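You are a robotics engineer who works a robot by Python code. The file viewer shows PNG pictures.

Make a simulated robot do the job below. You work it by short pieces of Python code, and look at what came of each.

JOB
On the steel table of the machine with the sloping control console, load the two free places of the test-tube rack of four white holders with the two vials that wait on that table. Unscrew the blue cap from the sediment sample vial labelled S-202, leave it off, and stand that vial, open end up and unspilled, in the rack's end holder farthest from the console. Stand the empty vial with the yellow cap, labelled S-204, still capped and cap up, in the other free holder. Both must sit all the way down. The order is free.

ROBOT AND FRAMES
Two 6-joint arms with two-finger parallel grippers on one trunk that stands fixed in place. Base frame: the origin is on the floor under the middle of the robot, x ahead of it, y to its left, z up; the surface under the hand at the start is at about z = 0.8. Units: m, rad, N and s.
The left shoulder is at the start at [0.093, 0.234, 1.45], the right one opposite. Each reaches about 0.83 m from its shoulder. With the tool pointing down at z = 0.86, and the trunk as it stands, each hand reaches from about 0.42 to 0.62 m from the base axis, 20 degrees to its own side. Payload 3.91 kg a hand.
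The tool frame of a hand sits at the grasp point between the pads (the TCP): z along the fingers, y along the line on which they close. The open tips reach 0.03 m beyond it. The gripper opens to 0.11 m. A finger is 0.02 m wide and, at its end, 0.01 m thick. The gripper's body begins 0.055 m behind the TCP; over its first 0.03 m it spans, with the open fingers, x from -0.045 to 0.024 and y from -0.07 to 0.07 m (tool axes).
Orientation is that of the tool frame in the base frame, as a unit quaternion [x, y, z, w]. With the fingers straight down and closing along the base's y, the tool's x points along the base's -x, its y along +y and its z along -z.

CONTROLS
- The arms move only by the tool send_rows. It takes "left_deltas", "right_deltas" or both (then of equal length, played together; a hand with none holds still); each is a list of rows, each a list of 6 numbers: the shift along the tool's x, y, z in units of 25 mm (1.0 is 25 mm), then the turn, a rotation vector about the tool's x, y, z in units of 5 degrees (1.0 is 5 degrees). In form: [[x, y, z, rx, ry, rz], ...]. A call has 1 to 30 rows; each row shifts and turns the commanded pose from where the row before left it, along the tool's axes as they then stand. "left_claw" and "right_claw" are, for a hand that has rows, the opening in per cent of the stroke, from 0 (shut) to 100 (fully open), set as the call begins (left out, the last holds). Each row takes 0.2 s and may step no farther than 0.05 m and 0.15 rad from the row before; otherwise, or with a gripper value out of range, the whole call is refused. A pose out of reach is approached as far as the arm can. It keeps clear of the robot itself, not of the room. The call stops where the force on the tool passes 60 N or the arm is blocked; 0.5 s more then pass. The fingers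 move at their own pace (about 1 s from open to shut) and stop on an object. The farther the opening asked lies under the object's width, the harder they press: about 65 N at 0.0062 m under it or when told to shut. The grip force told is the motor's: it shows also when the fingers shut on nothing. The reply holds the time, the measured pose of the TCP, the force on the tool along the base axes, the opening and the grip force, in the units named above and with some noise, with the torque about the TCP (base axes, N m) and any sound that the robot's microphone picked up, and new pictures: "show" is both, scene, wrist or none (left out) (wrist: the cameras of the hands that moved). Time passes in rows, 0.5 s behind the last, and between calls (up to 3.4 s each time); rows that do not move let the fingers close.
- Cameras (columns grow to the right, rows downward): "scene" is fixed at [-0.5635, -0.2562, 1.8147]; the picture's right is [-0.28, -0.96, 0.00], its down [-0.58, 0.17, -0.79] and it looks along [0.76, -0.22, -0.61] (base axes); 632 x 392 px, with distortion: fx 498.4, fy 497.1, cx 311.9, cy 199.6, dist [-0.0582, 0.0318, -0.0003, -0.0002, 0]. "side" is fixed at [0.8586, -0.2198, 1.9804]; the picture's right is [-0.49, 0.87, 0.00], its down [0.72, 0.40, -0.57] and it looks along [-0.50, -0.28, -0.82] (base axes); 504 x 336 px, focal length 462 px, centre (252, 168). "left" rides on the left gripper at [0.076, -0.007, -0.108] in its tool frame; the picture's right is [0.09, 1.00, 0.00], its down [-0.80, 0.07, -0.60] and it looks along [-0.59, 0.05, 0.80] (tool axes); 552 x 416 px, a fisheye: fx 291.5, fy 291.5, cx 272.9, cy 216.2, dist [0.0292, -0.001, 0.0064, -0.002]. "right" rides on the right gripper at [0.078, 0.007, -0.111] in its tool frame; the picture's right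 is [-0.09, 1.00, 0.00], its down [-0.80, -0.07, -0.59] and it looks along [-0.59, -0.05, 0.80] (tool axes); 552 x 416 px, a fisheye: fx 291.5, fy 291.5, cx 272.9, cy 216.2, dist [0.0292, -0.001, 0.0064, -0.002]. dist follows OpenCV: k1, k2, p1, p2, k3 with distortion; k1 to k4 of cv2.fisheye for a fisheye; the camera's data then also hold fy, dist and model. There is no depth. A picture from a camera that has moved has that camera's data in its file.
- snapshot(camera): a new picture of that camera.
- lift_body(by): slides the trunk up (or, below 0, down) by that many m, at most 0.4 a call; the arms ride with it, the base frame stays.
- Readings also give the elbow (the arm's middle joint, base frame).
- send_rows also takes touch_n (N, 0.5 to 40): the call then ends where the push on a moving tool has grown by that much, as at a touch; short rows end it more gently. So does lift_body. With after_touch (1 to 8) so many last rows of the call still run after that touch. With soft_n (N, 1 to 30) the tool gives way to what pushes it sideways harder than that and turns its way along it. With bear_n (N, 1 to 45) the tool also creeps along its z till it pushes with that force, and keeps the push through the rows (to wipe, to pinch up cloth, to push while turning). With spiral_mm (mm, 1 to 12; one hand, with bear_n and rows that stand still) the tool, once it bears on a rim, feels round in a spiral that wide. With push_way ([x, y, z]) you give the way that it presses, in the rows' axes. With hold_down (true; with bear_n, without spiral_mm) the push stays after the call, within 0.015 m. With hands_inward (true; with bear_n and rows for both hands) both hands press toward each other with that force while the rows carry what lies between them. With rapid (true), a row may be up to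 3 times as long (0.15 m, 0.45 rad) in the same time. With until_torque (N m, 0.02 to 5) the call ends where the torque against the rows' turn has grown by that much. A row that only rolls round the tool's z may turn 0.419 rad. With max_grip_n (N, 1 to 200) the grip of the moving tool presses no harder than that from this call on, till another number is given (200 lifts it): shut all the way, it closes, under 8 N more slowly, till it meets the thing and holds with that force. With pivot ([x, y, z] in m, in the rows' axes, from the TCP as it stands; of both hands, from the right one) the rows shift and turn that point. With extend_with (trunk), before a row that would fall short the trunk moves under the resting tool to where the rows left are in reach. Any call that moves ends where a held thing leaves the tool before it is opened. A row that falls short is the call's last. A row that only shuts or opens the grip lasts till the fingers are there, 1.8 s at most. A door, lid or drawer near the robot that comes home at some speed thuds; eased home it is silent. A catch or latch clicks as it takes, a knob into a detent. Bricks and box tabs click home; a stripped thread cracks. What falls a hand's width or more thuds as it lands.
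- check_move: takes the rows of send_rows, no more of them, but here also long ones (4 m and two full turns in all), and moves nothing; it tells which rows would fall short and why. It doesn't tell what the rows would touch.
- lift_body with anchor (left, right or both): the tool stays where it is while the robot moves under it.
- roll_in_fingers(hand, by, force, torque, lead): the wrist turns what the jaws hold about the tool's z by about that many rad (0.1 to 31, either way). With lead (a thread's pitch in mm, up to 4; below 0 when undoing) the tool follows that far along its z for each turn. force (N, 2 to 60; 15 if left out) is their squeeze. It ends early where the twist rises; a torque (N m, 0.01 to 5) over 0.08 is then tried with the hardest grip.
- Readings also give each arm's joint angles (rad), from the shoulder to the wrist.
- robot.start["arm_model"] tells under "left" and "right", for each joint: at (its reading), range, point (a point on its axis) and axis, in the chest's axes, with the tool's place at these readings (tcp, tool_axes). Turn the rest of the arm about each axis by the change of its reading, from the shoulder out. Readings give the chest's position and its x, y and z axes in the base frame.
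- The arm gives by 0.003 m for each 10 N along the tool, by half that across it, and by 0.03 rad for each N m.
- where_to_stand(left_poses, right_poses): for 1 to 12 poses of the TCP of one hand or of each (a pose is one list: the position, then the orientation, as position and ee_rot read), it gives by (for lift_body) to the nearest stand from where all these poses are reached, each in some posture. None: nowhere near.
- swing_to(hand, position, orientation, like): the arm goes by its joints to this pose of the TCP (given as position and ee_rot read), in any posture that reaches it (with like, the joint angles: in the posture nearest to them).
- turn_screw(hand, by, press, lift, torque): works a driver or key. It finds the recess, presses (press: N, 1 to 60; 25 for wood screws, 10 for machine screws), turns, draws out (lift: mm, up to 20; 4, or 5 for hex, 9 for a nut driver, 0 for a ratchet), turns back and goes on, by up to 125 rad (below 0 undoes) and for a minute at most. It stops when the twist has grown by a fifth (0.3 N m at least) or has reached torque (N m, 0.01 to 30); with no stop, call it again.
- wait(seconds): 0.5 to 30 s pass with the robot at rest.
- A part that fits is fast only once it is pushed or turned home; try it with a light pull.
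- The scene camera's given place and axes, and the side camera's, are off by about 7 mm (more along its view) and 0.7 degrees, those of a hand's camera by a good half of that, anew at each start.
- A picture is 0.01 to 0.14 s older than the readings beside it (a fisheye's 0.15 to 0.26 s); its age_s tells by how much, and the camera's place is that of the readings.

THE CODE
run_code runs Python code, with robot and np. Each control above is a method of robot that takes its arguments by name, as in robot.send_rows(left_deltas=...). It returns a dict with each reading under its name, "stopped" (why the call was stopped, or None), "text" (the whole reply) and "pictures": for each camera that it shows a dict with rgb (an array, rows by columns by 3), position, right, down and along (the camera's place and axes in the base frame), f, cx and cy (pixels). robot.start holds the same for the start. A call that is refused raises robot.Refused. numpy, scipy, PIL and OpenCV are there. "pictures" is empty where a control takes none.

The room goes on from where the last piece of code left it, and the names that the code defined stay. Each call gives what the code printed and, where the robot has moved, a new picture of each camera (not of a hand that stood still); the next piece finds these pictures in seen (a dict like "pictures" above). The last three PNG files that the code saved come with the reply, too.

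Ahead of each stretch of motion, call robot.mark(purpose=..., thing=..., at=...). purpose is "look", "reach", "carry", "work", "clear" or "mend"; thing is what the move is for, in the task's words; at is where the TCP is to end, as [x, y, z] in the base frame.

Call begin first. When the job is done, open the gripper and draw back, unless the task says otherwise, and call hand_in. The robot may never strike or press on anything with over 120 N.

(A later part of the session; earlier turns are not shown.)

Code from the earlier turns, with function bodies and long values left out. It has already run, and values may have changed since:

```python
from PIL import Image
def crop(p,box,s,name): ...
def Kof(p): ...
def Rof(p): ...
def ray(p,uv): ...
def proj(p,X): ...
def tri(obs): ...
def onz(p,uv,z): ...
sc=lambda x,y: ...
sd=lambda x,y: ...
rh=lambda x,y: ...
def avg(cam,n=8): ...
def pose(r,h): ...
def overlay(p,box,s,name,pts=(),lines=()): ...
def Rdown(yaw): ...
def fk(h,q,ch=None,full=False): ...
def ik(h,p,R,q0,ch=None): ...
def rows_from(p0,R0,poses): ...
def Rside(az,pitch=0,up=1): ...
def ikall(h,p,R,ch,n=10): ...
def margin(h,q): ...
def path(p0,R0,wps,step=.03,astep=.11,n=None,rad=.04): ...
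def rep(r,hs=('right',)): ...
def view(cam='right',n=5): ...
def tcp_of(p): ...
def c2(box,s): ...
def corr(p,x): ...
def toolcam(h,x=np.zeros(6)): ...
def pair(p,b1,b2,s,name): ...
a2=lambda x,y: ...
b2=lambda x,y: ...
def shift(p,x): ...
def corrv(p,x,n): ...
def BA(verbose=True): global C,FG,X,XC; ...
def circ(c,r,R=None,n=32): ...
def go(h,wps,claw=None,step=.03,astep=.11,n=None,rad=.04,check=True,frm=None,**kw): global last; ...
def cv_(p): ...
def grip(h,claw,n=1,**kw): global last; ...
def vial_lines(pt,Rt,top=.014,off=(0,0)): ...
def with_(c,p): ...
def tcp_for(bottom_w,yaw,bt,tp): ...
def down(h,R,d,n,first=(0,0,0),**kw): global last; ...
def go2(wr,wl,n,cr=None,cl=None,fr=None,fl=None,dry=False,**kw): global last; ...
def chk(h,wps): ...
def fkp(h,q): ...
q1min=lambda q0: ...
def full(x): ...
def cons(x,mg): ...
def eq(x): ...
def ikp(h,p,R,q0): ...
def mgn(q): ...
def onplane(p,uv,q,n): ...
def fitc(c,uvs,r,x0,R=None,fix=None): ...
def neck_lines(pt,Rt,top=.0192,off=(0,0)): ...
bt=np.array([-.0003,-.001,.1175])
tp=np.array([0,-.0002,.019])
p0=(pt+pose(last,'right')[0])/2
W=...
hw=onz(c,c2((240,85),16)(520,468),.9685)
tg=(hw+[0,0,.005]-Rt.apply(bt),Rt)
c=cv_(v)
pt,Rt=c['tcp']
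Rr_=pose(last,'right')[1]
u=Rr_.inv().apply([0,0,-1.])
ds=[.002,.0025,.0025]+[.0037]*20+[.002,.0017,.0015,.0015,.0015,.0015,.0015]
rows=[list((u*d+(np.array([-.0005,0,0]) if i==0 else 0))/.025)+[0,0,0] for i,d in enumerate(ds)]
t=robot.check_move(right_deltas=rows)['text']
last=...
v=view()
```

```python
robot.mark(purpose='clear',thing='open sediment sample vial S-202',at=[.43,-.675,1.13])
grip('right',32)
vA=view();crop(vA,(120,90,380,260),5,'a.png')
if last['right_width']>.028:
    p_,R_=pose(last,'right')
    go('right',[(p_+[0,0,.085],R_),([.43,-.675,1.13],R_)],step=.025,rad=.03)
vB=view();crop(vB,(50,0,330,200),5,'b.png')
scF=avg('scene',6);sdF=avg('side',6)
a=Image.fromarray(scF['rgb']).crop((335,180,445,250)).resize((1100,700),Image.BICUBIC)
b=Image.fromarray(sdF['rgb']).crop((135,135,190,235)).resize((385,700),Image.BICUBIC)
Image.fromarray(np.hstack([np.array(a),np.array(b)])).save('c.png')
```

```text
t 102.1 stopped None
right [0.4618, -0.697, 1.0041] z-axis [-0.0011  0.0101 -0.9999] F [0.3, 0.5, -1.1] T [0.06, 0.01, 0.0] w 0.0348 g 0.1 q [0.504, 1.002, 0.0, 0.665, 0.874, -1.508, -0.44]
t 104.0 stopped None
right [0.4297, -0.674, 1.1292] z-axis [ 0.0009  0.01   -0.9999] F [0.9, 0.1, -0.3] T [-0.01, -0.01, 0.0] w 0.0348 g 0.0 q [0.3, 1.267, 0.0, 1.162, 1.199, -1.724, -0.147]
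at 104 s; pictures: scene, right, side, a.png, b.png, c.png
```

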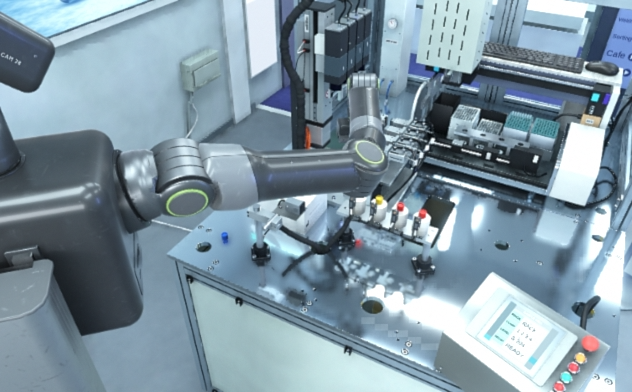

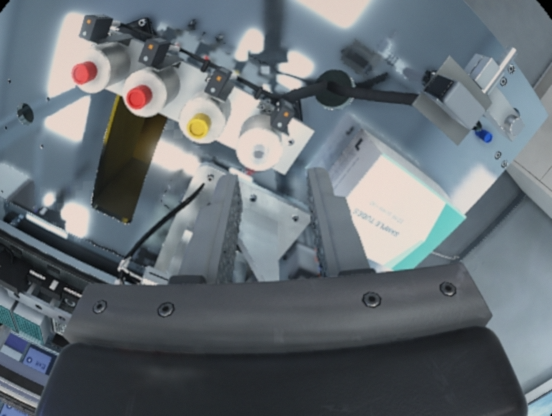

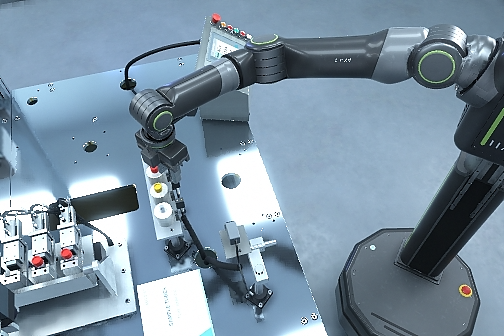

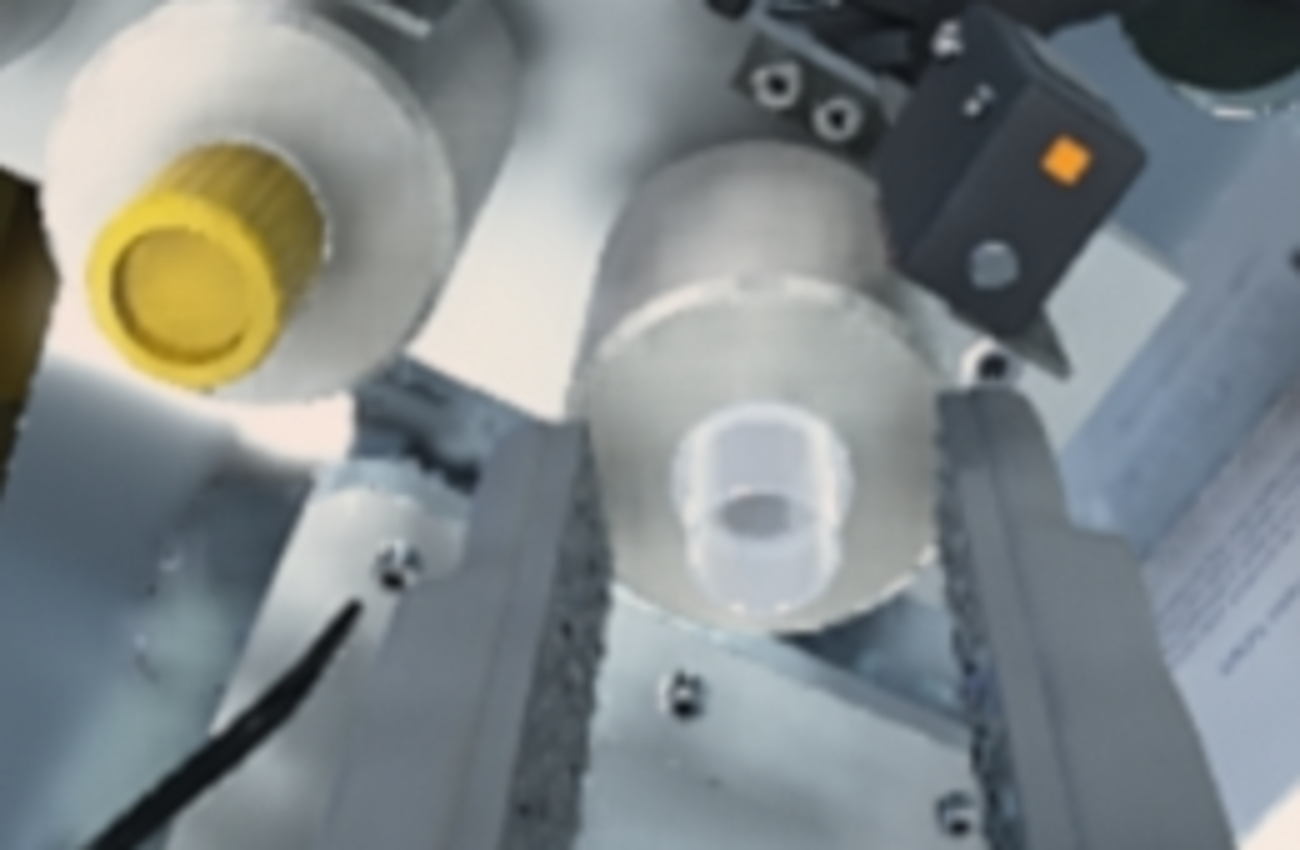

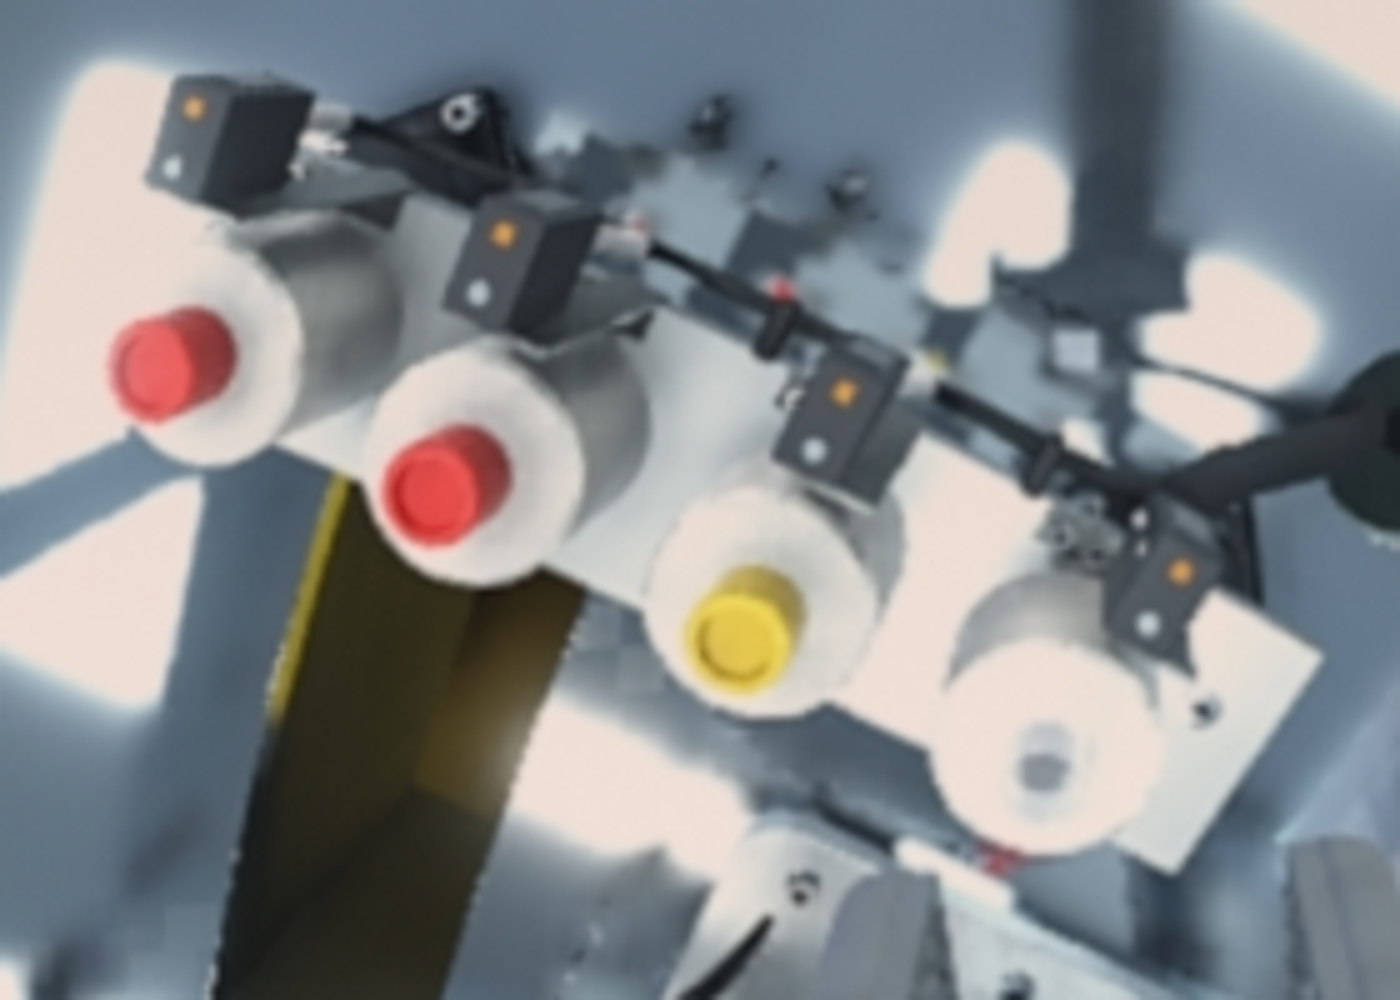

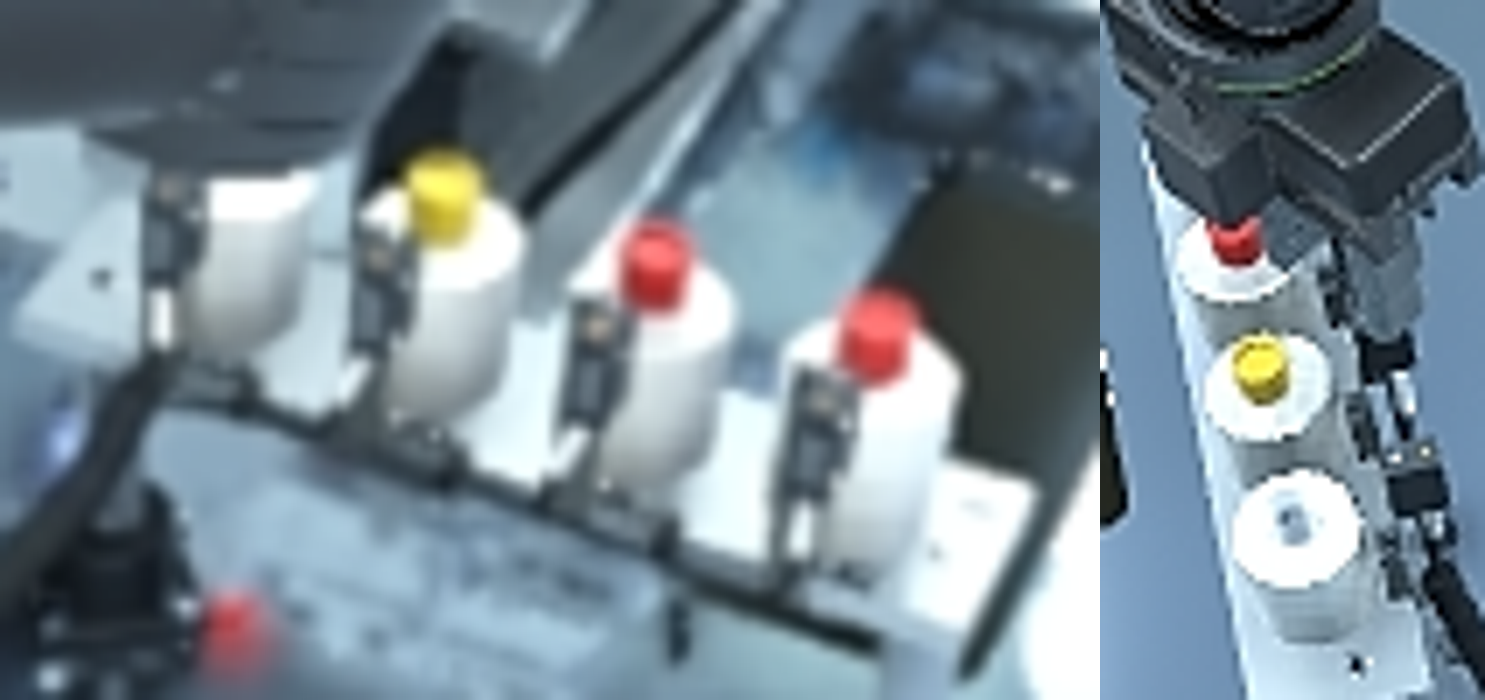

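Request:
hand_in()

```text
Handed in.
```

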